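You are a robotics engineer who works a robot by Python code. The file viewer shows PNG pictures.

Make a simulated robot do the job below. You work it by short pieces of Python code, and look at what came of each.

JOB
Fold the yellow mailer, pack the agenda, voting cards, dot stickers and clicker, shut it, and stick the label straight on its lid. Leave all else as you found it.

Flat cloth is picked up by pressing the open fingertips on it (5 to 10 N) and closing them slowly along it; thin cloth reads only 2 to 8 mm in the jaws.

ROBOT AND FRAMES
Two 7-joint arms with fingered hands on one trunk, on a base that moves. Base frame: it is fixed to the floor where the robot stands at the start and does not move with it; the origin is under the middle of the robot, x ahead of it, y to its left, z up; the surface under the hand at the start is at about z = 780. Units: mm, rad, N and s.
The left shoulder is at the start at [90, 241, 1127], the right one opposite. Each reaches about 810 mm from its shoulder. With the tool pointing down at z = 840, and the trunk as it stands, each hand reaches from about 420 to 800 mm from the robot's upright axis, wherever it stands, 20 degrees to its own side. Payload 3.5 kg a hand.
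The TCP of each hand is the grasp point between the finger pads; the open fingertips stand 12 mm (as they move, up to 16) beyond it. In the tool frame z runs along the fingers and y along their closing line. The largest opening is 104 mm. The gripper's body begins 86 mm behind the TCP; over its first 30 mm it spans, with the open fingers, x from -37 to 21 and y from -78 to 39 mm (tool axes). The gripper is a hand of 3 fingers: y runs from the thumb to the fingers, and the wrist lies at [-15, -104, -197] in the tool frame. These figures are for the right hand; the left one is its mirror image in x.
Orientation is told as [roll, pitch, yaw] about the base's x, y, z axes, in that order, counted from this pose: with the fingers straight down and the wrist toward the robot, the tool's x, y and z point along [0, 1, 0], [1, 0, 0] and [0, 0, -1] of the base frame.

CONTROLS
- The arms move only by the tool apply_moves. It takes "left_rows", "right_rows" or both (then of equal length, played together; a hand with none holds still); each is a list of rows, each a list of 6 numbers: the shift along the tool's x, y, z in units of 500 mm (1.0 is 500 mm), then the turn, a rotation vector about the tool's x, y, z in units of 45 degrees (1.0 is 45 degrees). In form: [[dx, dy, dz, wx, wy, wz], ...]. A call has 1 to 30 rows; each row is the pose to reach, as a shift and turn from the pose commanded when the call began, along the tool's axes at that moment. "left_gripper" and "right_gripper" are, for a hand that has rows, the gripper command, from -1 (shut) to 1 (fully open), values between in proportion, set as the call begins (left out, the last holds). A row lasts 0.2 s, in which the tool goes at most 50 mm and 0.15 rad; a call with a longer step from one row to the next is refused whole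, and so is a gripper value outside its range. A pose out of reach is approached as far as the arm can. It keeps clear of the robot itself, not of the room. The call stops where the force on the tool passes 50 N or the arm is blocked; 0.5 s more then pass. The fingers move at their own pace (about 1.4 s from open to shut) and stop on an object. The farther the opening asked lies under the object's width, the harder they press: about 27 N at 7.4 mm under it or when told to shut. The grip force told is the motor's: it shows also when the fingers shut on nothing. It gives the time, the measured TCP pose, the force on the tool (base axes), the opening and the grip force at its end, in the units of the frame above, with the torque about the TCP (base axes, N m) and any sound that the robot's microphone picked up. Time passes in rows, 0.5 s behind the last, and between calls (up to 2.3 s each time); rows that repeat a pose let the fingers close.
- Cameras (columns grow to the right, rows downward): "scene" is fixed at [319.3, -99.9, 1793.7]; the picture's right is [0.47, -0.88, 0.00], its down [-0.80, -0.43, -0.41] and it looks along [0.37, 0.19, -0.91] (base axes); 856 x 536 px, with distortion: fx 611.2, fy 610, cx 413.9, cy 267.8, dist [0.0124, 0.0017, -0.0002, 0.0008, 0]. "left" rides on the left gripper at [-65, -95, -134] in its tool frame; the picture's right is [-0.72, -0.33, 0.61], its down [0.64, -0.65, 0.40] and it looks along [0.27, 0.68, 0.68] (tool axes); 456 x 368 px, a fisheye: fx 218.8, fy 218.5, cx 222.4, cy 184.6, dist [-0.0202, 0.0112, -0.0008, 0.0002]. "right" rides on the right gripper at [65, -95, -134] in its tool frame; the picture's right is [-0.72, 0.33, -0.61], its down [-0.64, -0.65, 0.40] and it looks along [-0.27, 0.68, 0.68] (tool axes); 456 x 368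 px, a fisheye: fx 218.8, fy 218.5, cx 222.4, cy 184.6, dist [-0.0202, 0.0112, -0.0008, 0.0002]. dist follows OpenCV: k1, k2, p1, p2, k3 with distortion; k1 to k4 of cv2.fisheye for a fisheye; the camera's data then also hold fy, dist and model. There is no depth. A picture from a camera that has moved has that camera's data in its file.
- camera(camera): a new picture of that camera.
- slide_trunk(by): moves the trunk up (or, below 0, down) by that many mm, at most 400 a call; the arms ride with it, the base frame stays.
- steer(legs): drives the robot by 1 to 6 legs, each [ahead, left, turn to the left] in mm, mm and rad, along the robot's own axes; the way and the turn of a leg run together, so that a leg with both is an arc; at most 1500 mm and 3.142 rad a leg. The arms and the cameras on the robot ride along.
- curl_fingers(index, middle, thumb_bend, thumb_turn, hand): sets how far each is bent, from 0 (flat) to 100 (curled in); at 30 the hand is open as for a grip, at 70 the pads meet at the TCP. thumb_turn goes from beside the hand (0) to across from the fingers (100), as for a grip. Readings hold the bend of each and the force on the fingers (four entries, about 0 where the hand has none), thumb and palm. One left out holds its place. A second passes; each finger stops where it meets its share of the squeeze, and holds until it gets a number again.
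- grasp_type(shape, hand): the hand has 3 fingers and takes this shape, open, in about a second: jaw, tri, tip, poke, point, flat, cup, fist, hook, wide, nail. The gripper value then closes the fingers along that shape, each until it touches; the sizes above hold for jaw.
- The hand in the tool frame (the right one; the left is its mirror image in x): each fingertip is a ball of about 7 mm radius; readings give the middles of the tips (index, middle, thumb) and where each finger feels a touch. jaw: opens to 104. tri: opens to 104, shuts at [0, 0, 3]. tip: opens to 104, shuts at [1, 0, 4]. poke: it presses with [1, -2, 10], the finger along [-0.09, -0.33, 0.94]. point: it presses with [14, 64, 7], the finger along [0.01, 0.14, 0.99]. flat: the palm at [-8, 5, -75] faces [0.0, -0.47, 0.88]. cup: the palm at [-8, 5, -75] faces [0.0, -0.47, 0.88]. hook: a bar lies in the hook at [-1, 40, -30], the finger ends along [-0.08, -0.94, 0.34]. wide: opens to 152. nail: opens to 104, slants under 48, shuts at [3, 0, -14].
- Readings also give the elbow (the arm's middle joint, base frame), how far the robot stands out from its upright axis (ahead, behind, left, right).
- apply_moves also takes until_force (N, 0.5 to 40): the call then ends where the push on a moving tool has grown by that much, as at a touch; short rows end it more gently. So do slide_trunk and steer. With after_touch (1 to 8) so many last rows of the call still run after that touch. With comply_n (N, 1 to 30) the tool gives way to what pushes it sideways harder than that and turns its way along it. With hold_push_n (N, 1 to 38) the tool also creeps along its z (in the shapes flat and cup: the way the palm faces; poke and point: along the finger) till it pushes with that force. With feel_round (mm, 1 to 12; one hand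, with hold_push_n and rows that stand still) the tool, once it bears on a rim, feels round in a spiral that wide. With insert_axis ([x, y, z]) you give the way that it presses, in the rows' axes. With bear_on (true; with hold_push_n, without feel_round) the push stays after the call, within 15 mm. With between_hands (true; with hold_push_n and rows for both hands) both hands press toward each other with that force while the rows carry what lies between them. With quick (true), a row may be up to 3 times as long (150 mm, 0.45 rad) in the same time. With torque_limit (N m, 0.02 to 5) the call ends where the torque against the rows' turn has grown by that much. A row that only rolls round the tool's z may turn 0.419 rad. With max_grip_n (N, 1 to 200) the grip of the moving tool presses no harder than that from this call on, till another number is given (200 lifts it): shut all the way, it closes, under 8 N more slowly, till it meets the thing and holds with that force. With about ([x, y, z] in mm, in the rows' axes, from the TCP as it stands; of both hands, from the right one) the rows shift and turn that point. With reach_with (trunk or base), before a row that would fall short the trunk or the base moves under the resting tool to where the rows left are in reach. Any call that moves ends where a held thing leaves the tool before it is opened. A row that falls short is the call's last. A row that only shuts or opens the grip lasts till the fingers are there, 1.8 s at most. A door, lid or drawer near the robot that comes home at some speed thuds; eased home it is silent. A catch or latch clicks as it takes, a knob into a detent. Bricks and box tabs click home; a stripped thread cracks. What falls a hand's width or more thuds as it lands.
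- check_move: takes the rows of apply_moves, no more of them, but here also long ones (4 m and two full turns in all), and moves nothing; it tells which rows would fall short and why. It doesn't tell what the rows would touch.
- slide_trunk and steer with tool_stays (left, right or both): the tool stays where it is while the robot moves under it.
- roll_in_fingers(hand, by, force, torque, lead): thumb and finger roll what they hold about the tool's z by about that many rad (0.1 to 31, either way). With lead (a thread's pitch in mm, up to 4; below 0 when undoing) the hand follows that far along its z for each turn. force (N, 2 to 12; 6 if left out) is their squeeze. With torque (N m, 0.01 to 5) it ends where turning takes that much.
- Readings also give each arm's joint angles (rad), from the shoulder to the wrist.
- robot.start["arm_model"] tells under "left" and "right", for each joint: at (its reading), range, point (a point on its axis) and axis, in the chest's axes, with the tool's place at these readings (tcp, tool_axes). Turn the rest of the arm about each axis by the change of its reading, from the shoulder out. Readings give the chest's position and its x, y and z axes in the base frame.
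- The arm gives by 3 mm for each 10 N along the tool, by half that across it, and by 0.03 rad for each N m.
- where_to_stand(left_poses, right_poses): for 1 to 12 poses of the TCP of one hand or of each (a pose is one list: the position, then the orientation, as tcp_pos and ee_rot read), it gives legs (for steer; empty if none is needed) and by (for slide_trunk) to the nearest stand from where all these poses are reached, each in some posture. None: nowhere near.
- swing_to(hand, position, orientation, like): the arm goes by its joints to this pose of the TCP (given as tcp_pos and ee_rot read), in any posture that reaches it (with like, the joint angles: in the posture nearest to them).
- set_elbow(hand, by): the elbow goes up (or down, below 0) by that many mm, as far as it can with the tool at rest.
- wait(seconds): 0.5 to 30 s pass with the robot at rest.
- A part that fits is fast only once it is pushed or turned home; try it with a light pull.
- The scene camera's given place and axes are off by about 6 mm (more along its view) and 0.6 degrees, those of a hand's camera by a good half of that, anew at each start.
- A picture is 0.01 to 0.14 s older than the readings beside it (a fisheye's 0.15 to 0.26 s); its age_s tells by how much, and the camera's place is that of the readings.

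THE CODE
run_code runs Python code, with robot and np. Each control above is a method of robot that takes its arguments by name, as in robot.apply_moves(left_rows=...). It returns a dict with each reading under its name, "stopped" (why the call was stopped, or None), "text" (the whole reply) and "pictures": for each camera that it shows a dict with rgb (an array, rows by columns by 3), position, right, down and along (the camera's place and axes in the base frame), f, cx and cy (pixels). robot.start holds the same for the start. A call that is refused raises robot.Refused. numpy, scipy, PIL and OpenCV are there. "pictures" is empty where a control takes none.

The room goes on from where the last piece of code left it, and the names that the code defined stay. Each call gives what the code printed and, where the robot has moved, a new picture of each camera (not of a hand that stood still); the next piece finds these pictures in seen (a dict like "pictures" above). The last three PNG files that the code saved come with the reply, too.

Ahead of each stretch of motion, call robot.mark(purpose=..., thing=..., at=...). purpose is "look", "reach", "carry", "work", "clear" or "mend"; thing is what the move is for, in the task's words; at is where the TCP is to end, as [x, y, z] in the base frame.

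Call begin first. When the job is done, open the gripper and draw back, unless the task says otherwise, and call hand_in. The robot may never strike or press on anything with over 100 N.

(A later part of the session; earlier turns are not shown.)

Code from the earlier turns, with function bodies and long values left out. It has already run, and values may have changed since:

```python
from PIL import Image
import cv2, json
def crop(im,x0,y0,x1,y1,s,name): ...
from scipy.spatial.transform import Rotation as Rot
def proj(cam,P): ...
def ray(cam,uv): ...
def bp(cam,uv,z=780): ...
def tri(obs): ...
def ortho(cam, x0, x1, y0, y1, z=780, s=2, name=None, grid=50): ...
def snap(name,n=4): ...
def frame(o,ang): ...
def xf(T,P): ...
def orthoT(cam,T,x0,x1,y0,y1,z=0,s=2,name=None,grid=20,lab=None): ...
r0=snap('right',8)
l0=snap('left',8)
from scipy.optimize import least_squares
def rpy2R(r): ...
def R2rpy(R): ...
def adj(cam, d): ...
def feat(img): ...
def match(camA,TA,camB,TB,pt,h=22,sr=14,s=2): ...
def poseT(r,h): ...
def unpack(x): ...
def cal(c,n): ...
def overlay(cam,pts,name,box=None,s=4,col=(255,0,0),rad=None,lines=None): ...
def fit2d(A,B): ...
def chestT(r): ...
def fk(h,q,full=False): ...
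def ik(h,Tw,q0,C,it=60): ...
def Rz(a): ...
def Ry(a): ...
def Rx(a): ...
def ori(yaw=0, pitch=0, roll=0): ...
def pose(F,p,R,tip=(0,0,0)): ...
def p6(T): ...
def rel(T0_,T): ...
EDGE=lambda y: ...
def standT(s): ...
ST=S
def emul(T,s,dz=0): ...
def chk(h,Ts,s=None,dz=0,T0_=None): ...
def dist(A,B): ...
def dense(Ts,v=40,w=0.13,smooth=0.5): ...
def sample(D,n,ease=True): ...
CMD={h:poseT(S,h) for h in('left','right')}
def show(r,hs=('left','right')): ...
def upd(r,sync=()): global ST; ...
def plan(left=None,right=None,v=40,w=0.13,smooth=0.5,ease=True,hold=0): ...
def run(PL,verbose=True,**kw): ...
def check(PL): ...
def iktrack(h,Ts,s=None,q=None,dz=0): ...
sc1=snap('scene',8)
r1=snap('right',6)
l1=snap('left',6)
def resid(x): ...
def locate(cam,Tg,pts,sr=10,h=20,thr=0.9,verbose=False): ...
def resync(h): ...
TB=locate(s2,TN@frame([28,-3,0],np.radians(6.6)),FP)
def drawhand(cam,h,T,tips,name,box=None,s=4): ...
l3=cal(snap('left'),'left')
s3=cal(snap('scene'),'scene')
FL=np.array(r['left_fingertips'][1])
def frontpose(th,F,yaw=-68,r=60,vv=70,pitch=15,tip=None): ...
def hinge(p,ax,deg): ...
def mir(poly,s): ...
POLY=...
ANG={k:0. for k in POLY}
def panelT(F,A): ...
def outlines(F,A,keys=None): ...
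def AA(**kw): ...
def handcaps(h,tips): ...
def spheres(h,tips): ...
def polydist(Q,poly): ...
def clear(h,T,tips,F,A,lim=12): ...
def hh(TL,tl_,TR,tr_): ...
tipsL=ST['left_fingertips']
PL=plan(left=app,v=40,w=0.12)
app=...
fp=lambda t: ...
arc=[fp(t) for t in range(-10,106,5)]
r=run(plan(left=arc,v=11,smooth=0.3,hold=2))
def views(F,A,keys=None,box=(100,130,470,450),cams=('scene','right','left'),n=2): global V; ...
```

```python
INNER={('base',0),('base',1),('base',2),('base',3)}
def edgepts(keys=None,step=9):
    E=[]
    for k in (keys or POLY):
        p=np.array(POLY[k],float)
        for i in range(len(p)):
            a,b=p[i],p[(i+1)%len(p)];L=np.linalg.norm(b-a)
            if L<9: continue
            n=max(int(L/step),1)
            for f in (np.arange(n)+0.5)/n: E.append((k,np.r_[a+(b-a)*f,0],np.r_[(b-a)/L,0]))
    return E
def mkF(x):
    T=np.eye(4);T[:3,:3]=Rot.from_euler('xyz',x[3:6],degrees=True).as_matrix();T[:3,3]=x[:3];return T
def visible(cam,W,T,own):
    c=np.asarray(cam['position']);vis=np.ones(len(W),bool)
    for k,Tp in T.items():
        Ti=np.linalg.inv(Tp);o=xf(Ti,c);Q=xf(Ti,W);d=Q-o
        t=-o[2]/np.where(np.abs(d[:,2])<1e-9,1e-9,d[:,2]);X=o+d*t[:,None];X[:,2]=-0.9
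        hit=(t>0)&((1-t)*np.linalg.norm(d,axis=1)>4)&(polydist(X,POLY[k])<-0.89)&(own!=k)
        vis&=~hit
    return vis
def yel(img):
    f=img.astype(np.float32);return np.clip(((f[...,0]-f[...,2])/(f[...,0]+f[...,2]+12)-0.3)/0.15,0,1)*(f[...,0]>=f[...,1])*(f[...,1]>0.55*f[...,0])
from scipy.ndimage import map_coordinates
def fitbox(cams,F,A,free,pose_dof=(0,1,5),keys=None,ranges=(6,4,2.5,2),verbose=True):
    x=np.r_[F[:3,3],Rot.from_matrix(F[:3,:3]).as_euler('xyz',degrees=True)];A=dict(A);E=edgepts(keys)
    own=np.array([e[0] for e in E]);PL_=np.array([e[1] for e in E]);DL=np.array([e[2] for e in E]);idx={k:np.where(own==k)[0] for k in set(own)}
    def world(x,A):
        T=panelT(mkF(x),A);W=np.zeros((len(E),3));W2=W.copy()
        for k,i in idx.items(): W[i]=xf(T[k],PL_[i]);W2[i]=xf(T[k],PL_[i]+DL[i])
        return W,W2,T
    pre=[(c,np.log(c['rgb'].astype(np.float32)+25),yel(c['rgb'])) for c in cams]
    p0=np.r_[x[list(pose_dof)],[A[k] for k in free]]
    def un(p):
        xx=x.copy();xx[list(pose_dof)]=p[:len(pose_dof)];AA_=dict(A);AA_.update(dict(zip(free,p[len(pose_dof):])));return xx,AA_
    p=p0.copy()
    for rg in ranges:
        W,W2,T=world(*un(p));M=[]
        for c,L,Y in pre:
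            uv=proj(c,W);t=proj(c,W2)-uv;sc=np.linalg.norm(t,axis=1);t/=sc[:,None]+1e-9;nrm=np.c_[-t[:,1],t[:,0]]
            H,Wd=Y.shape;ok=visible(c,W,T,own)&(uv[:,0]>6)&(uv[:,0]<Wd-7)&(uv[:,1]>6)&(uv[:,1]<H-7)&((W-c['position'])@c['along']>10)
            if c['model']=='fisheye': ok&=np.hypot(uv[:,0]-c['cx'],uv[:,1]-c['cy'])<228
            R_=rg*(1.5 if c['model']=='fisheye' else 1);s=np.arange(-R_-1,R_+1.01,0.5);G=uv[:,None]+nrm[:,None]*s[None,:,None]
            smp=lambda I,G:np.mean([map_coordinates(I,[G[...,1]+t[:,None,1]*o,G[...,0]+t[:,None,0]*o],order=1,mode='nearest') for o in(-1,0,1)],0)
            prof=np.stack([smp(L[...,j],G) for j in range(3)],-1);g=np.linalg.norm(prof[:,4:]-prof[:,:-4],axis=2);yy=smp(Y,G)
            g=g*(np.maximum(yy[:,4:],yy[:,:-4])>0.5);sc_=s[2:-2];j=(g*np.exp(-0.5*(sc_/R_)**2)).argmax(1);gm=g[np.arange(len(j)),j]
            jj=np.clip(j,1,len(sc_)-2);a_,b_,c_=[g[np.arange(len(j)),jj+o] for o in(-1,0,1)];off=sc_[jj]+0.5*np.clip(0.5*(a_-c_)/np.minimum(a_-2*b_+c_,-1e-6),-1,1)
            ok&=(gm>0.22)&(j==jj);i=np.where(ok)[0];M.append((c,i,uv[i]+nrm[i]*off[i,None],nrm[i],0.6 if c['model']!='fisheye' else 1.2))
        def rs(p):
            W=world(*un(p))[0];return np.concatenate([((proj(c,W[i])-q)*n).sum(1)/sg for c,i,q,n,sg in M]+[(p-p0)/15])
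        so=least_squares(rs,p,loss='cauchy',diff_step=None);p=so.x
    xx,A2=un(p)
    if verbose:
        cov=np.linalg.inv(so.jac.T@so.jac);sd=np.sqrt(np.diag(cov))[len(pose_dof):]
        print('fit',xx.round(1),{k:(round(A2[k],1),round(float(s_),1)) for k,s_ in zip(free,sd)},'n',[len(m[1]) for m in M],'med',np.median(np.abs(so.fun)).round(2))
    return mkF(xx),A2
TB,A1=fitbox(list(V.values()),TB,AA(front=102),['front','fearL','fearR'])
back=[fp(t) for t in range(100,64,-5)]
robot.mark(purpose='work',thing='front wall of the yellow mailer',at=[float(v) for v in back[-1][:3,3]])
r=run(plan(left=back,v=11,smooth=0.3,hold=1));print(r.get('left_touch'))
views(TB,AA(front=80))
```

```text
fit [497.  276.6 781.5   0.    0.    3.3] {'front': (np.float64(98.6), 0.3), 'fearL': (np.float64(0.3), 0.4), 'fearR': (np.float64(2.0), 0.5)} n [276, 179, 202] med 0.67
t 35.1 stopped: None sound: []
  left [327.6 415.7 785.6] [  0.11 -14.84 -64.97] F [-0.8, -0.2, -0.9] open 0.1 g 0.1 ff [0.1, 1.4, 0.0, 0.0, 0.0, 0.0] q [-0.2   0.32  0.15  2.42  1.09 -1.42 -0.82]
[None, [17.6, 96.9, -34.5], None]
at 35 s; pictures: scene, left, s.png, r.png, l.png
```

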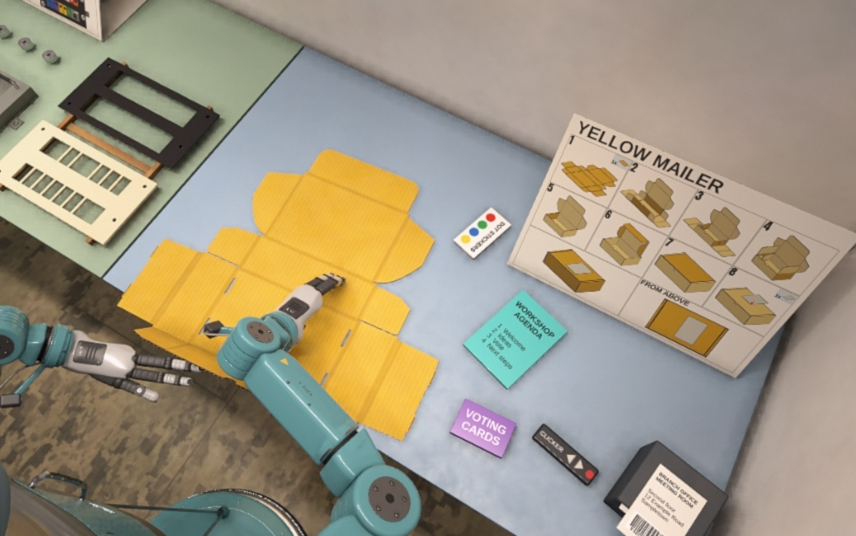

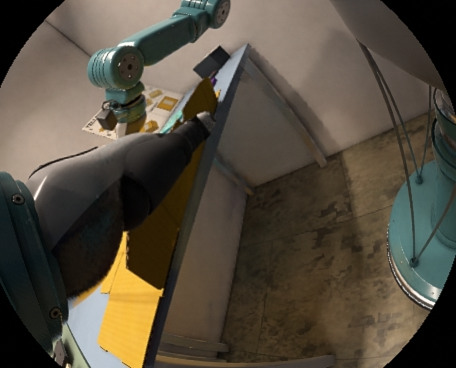

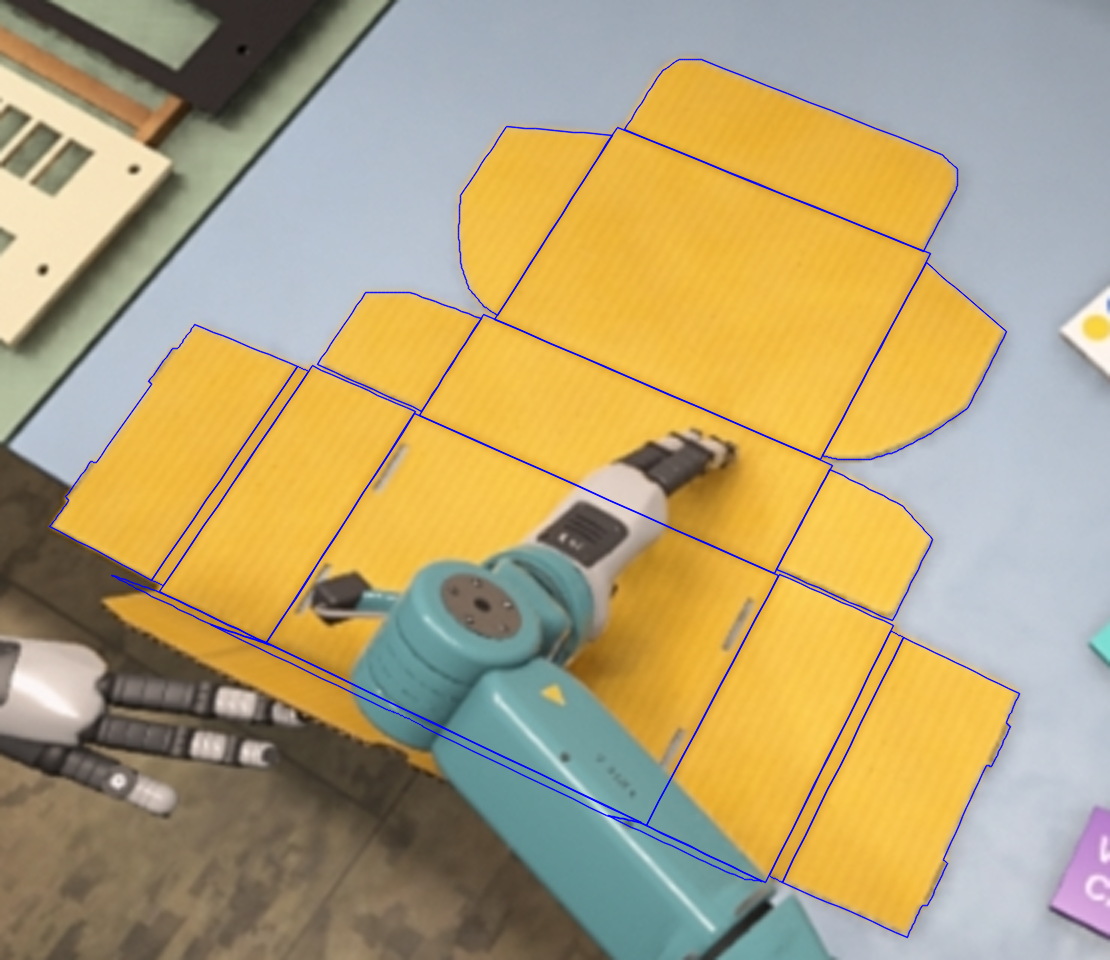

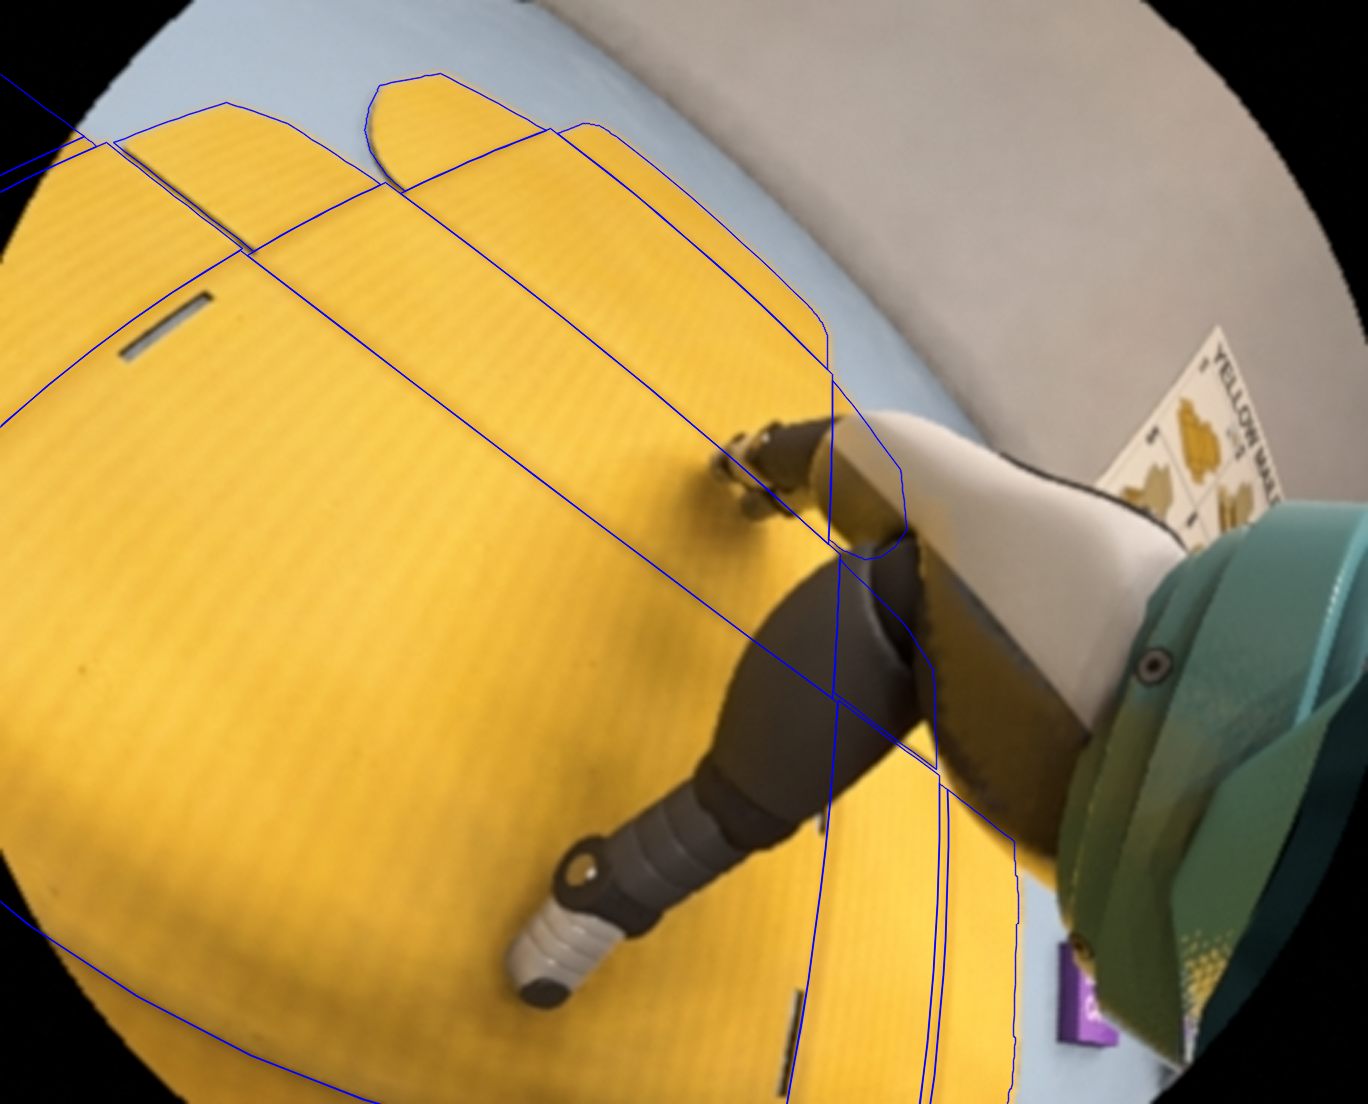

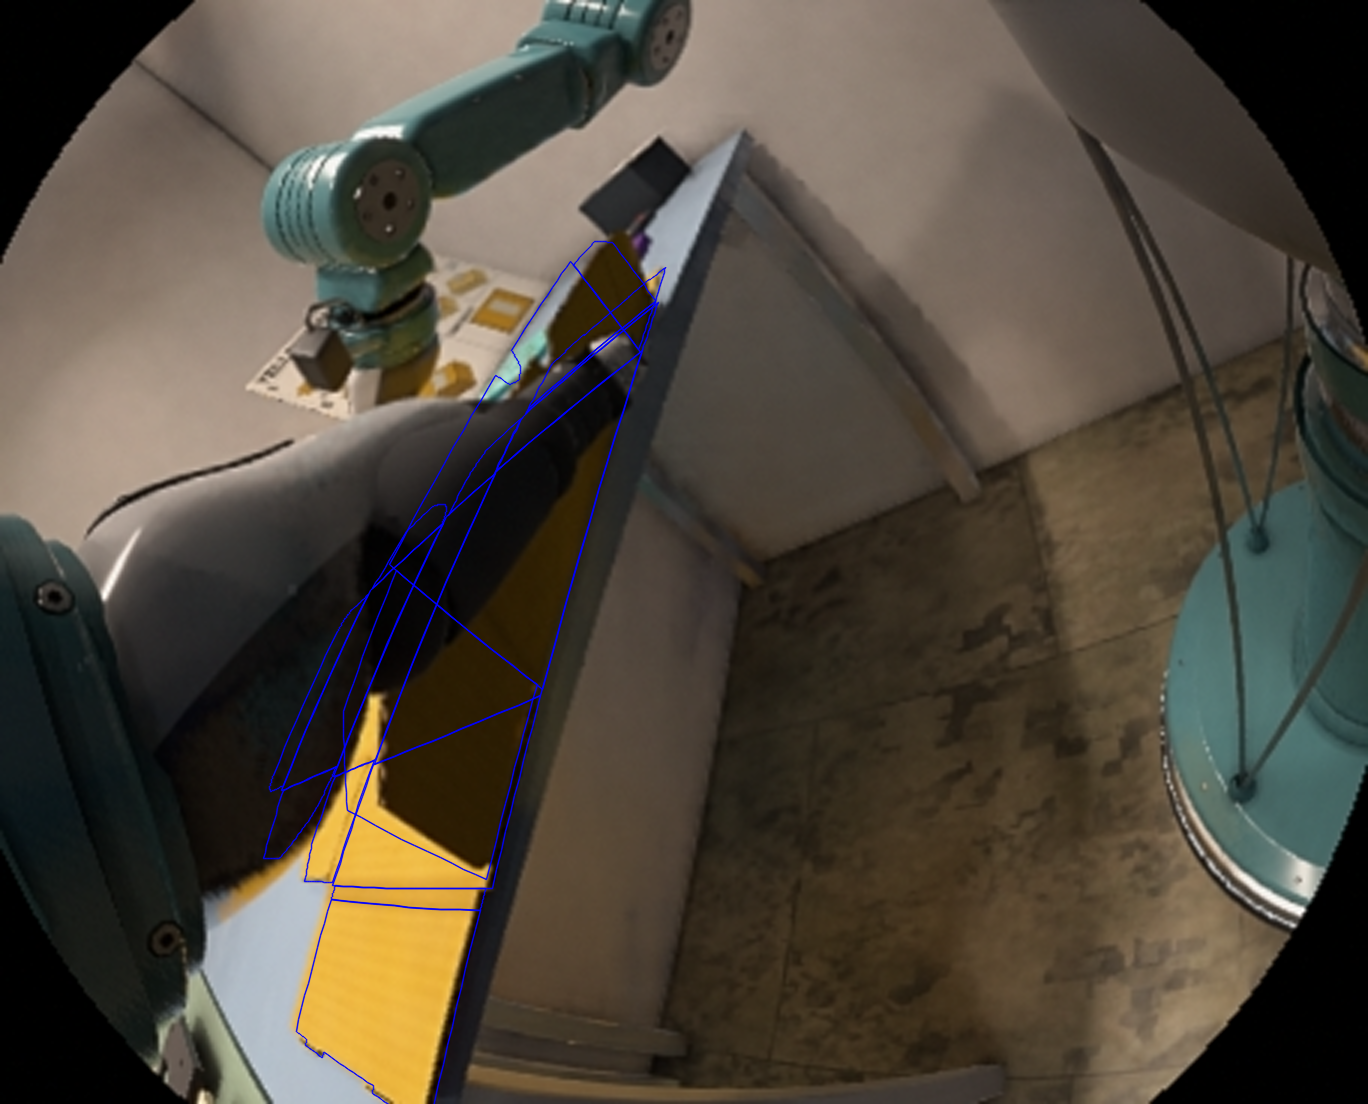

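```python
TB,A1=fitbox(list(V.values()),TB,AA(front=66),['front','fearL','fearR'])
back=[fp(t) for t in range(60,9,-5)]
robot.mark(purpose='clear',thing='front wall of the yellow mailer',at=[float(v) for v in back[-1][:3,3]])
r=run(plan(left=back,v=11,smooth=0.3,hold=1));print(r.get('left_touch'))
V={nm:cal(snap(nm,2),nm) for nm in('scene','right','left')}
for a0 in(20,30,40,50): F_,A1=fitbox(list(V.values()),TB,AA(front=a0),['front'])
views(TB,A1,cams=('scene','left'))
```

```text
fit [496.8 277.3 781.5   0.    0.    3.3] {'front': (np.float64(64.8), 0.2), 'fearL': (np.float64(0.5), 0.4), 'fearR': (np.float64(1.9), 0.7)} n [262, 178, 190] med 0.9
t 37.0 stopped: None sound: []
  left [302.3 412.5 734.6] [ -0.17 -17.53 -64.92] F [0.3, 0.9, -0.3] open 0.1 g 0.2 ff [0.1, 0.0, 0.1, 0.0, 0.0, 0.0] q [-0.37  0.26  0.15  2.31  1.13 -1.26 -1.09]
None
fit [496.1 276.4 781.5   0.    0.    3.4] {'front': (np.float64(12.9), 0.5)} n [226, 172, 106] med 0.87
fit [496.2 276.3 781.5   0.    0.    3.4] {'front': (np.float64(27.6), 1.0)} n [227, 172, 72] med 0.87
fit [496.3 276.8 781.5   0.    0.    3.4] {'front': (np.float64(50.2), 0.3)} n [256, 172, 96] med 0.91
fit [496.3 276.9 781.5   0.    0.    3.4] {'front': (np.float64(50.2), 0.3)} n [256, 172, 96] med 0.94
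at 37 s; pictures: scene, left, s.png, l.png
```

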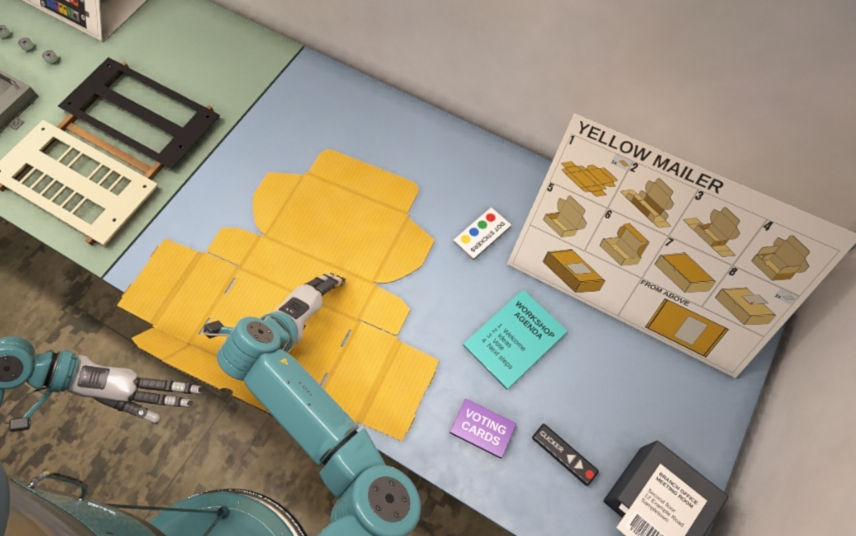

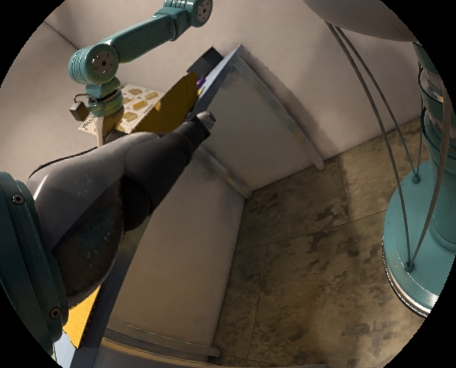

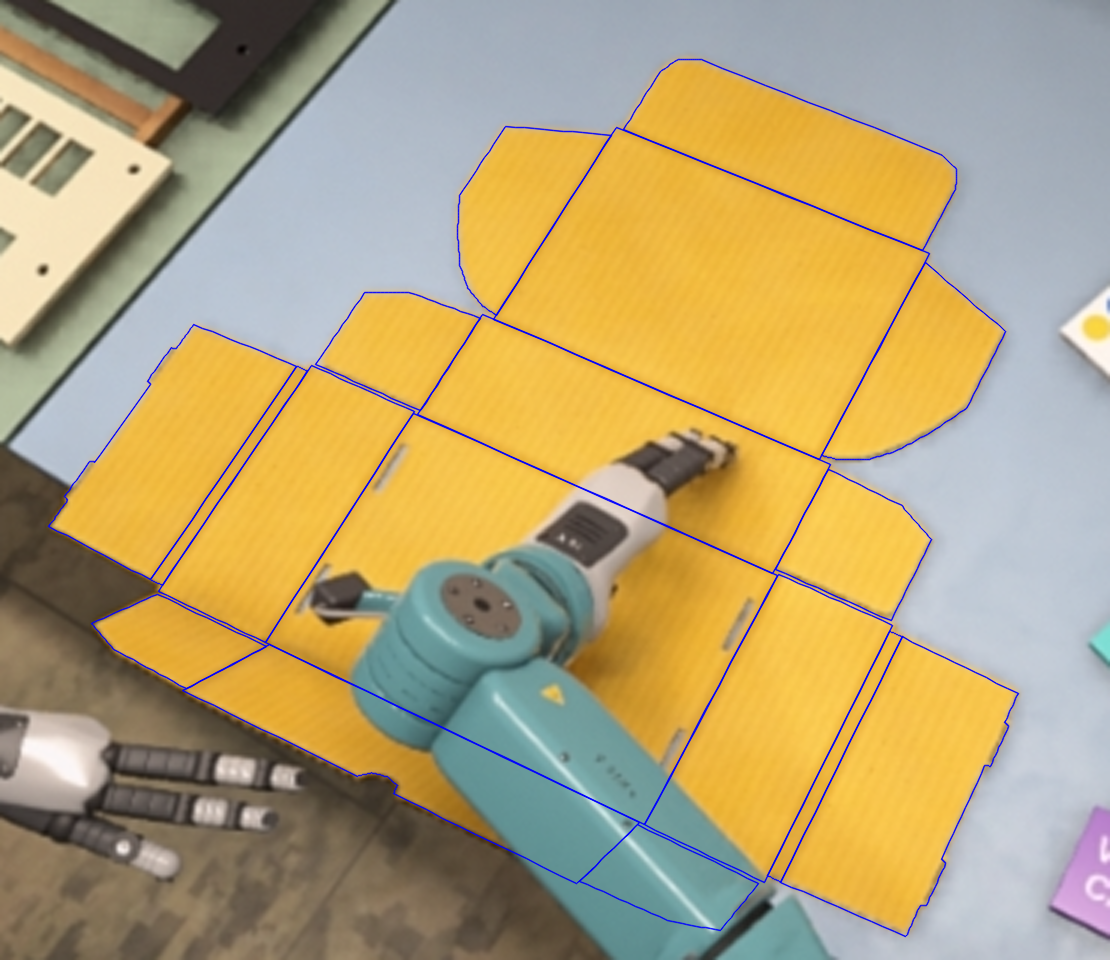

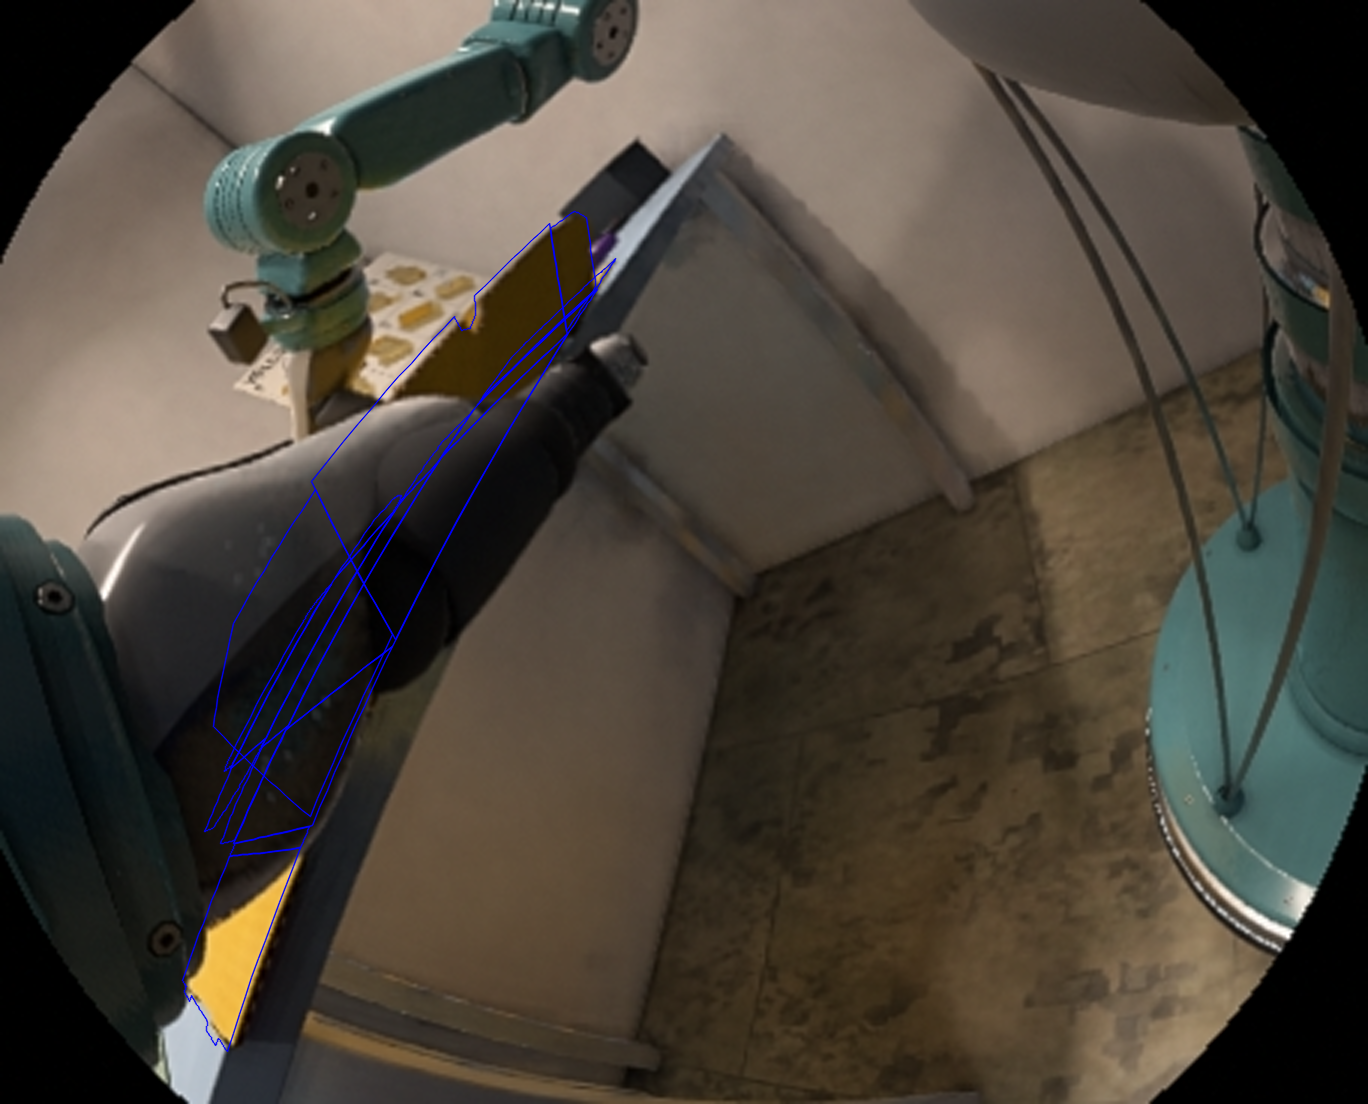

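```python
TB=F_
fp=lambda t:frontpose(t,TB,vv=58,r=60,pitch=18-10*min(max(t,0),140)/140)
arc=[fp(t) for t in range(20,143,6)]+[fp(142)]
for t in(110,126,140):
    T=fp(t);A=AA(front=t);print(t,clear('left',T,tipsL,TB,A),clear('right',poseT(ST,'right'),ST['right_fingertips'],TB,A,8),hh(T,tipsL,poseT(ST,'right'),ST['right_fingertips']))
PL=plan(left=arc,v=13,smooth=0.3,hold=2);check(PL)
robot.mark(purpose='work',thing='front wall of the yellow mailer',at=[float(v) for v in arc[-1][:3,3]])
r=run(PL);print(r.get('left_touch'),r['left_fingertips']);show(r,['right']);print(r.get('right_touch'))
V={nm:cal(snap(nm,2),nm) for nm in('scene','right','left')}
F_,A1=fitbox(list(V.values()),TB,AA(front=136),['front'])
views(F_,A1,cams=('scene','left','right'))
```

```text
110 ['front-middle -1'] ['base-thumb -2', 'back-middle -1', 'table-thumb -1'] ('middle', 'cam', 43)
126 ['front-middle -1'] ['base-thumb -2', 'back-middle -1', 'table-thumb -1'] ('middle1', 'cam', 44)
140 ['front-middle -1'] ['base-thumb -2', 'front-thumb1 -4', 'back-middle -1', 'table-thumb -1'] ('middle1', 'cam', 48)
left 15 every row is in reach
left 
t 40.0 stopped: None sound: []
  left [401.3 420.1 793.5] [  0.4   -8.19 -65.49] F [-4.1, 0.4, 1.3] open 0.1 g 0.0 ff [0.0, 3.9, 0.1, 0.0, 0.0, 0.1] q [ 0.15  0.36  0.02  2.23  1.   -1.55 -0.69]
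[None, [14.6, 109.1, -18.5], None] [[-11.5, 94.5, -20.5], [11.0, 109.1, -21.9], [-40.6, 56.6, -47.1]]
t 40.0 stopped: None sound: []
  right [544.2 234.7 777.5] [ 0.23 -3.67 -2.64] F [3.3, -0.1, 9.5] open 152.8 g 4.8 ff [0.0, 2.0, 0.1, 0.0, 7.2, 0.0] q [ 1.15  0.23 -1.35  1.65  0.29 -1.49  1.33]
[None, [-10.3, 87.6, 1.7], [1.3, -84.4, -10.2]]
fit [497.8 275.6 781.5   0.    0.    3.5] {'front': (np.float64(135.1), 0.4)} n [257, 203, 235] med 0.97
at 40 s; pictures: scene, left, s.png, l.png, r.png
```

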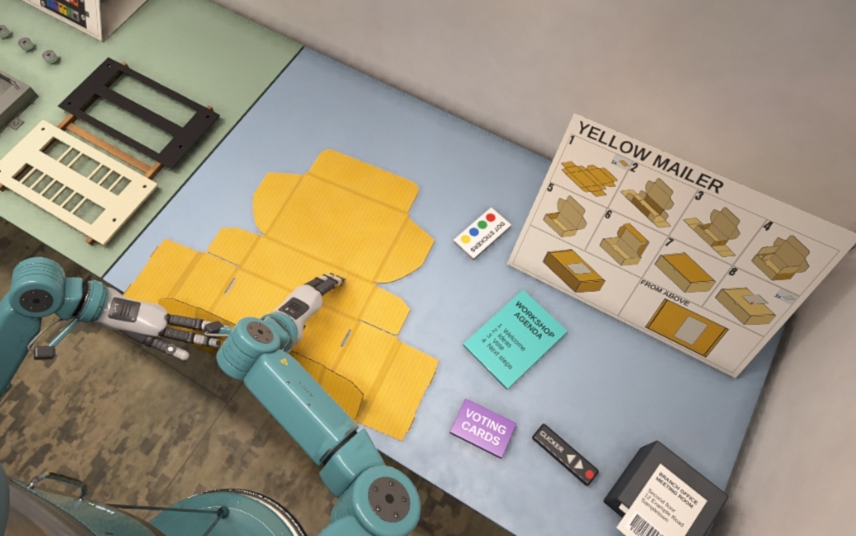

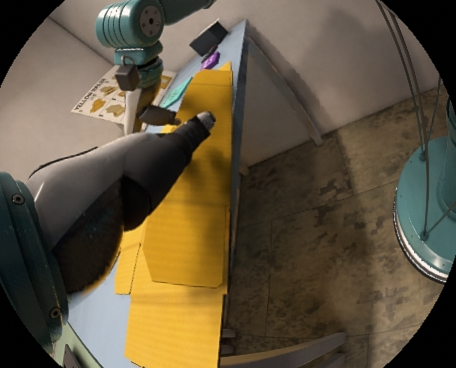

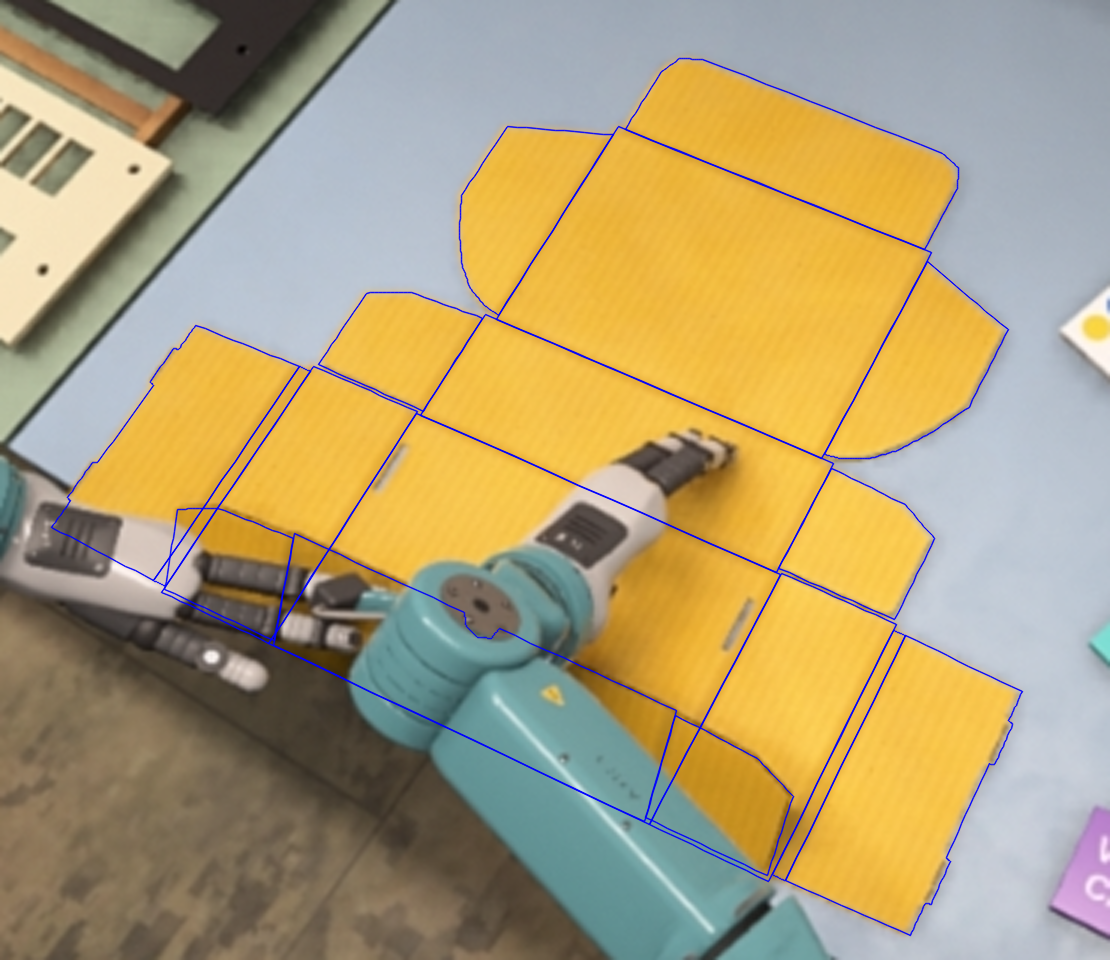

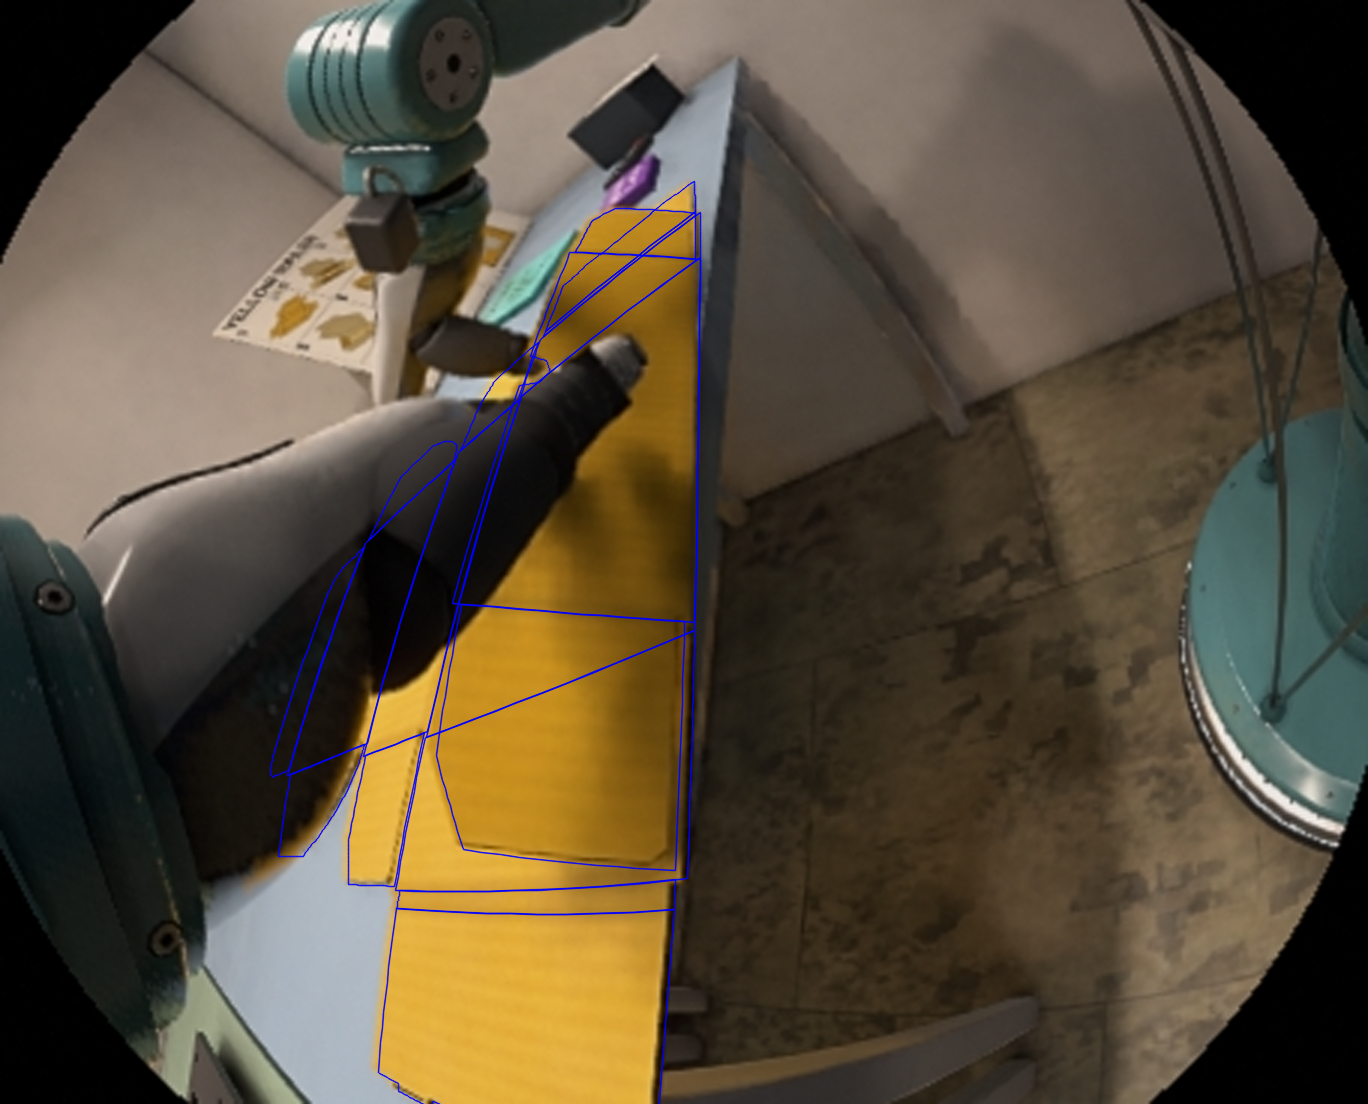

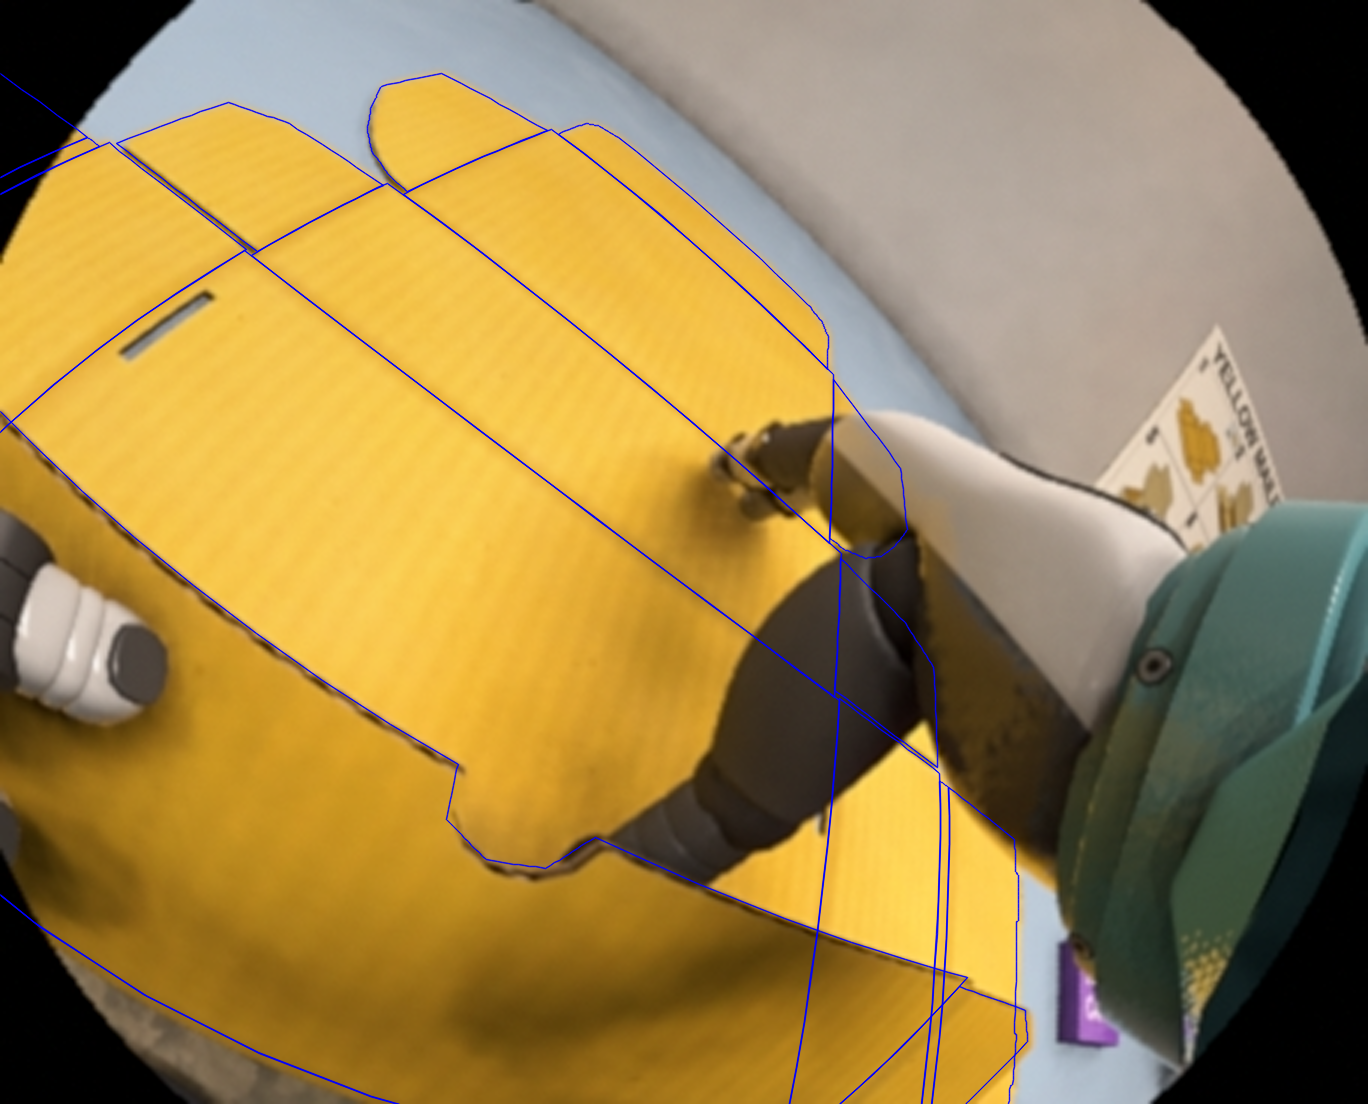

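```python
TB=F_
back=[fp(t) for t in range(136,51,-6)]
robot.mark(purpose='clear',thing='front wall of the yellow mailer',at=[float(v) for v in back[-1][:3,3]])
r=run(plan(left=back,v=14,smooth=0.3,hold=1));print(r.get('left_touch'))
V={nm:cal(snap(nm,2),nm) for nm in('scene','right','left')}
for a0 in(65,75,85): F_,A1=fitbox(list(V.values()),TB,AA(front=a0),['front'])
```

```text
t 42.0 stopped: None sound: []
  left [319.  410.3 779.8] [  0.17 -14.38 -64.74] F [0.1, -0.4, -0.6] open 0.1 g 0.1 ff [0.0, 0.0, 0.0, 0.0, 0.0, 0.0] q [-0.25  0.31  0.13  2.44  1.05 -1.39 -0.84]
None
fit [496.4 276.3 781.5   0.    0.    3.4] {'front': (np.float64(68.7), 0.2)} n [261, 178, 130] med 0.85
fit [496.4 276.2 781.5   0.    0.    3.4] {'front': (np.float64(68.7), 0.2)} n [263, 176, 131] med 0.85
fit [496.3 276.6 781.5   0.    0.    3.3] {'front': (np.float64(85.6), 0.5)} n [268, 180, 112] med 0.94
at 42 s; pictures: scene, left
```

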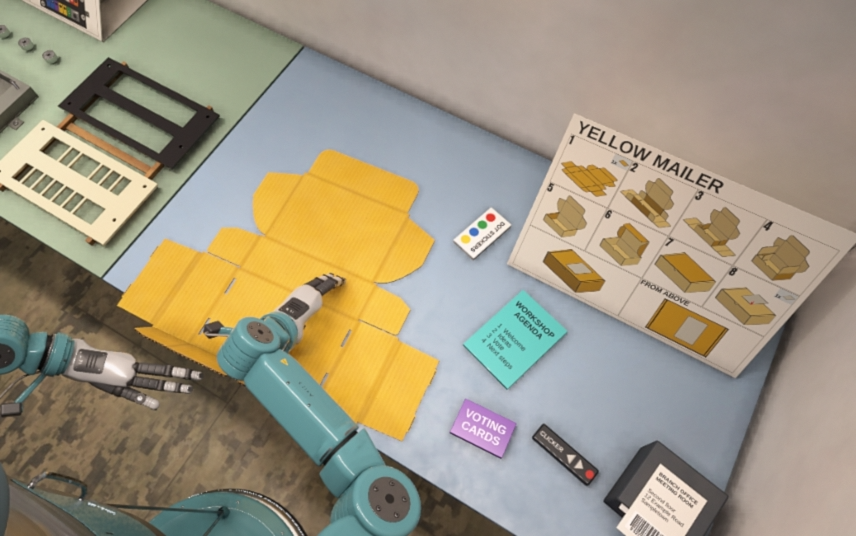

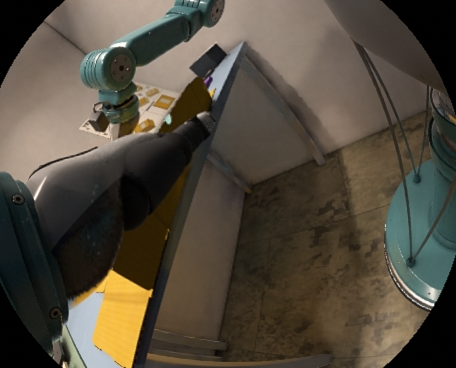

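```python
def sweep(camA,camB,pz780,zs,h=30):
    uv=proj(camA,[pz780[0],pz780[1],780]);best=[]
    for z in zs:
        p=bp(camA,uv,z);T=frame(p,0)
        a=orthoT(camA,T,-h,h,-h,h,s=1.5,grid=0).astype(float);b=orthoT(camB,T,-h,h,-h,h,s=1.5,grid=0).astype(float)
        a=cv2.GaussianBlur(a,(0,0),2.5);b=cv2.GaussianBlur(b,(0,0),2.5)
        a-=a.mean((0,1));b-=b.mean((0,1));best.append(((a*b).sum()/np.sqrt((a*a).sum()*(b*b).sum()),z,p))
    c,z,p=max(best,key=lambda t:t[0]);return round(c,3),z,p
S1=cal(sc1,'scene');L1=cal(l1,'left');R1=cal(r1,'right');R0c=cal(r0,'right');L0c=cal(l0,'left')
print('cream',sweep(S1,L1,(530,675),np.arange(780,830)),sweep(S1,L1,(615,670),np.arange(780,830)))
print('black',sweep(S1,L1,(740,670),np.arange(780,830)))
for n,p in(('stickers',(845,45)),('agenda',(700,-100)),('cards',(525,-110)),('clicker',(545,-262)),('label',(560,-410))):
    zs=np.arange(780,890 if n=='label' else 810,0.5)
    print(n,sweep(S1,R1,p,zs,20),sweep(S1,R0c,p,zs,20),sweep(S1,L0c,p,zs,20))
ortho(S1,400,930,-520,120,z=790,s=2.5,name='a.png',grid=20)
```

```text
cream (np.float64(0.875), np.int64(798), array([526.2 , 661.21, 798.  ])) (np.float64(0.909), np.int64(798), array([609.69, 656.3 , 798.  ]))
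black (np.float64(0.641), np.int64(786), array([737.49, 665.43, 786.  ]))
stickers (np.float64(0.458), np.float64(809.5), array([829.6 ,  40.75, 809.5 ])) (np.float64(0.969), np.float64(789.5), array([840.04,  43.63, 789.5 ])) (np.float64(0.915), np.float64(790.0), array([839.78,  43.56, 790.  ]))
agenda (np.float64(0.182), np.float64(786.5), array([ 697.54, -100.  ,  786.5 ])) (np.float64(0.98), np.float64(787.5), array([ 697.16, -100.01,  787.5 ])) (np.float64(0.941), np.float64(788.5), array([ 696.78, -100.01,  788.5 ]))
cards (np.float64(0.87), np.float64(791.5), array([ 522.63, -109.89,  791.5 ])) (np.float64(0.257), np.float64(780.0), array([ 525., -110.,  780.])) (np.float64(0.064), np.float64(809.5), array([ 518.93, -109.73,  809.5 ]))
clicker (np.float64(0.821), np.float64(789.5), array([ 542.86, -260.49,  789.5 ])) (np.float64(0.872), np.float64(792.0), array([ 542.29, -260.09,  792.  ])) (np.float64(0.222), np.float64(795.0), array([ 541.62, -259.61,  795.  ]))
code28:8: RuntimeWarning: invalid value encountered in scalar divide
  a-=a.mean((0,1));b-=b.mean((0,1));best.append(((a*b).sum()/np.sqrt((a*a).sum()*(b*b).sum()),z,p))
label (np.float64(0.835), np.float64(853.5), array([ 542.33, -387.55,  853.5 ])) (np.float64(0.9), np.float64(854.0), array([ 542.21, -387.39,  854.  ])) (np.float64(nan), np.float64(780.0), array([ 560., -410.,  780.]))
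at 42 s; pictures: a.png
```

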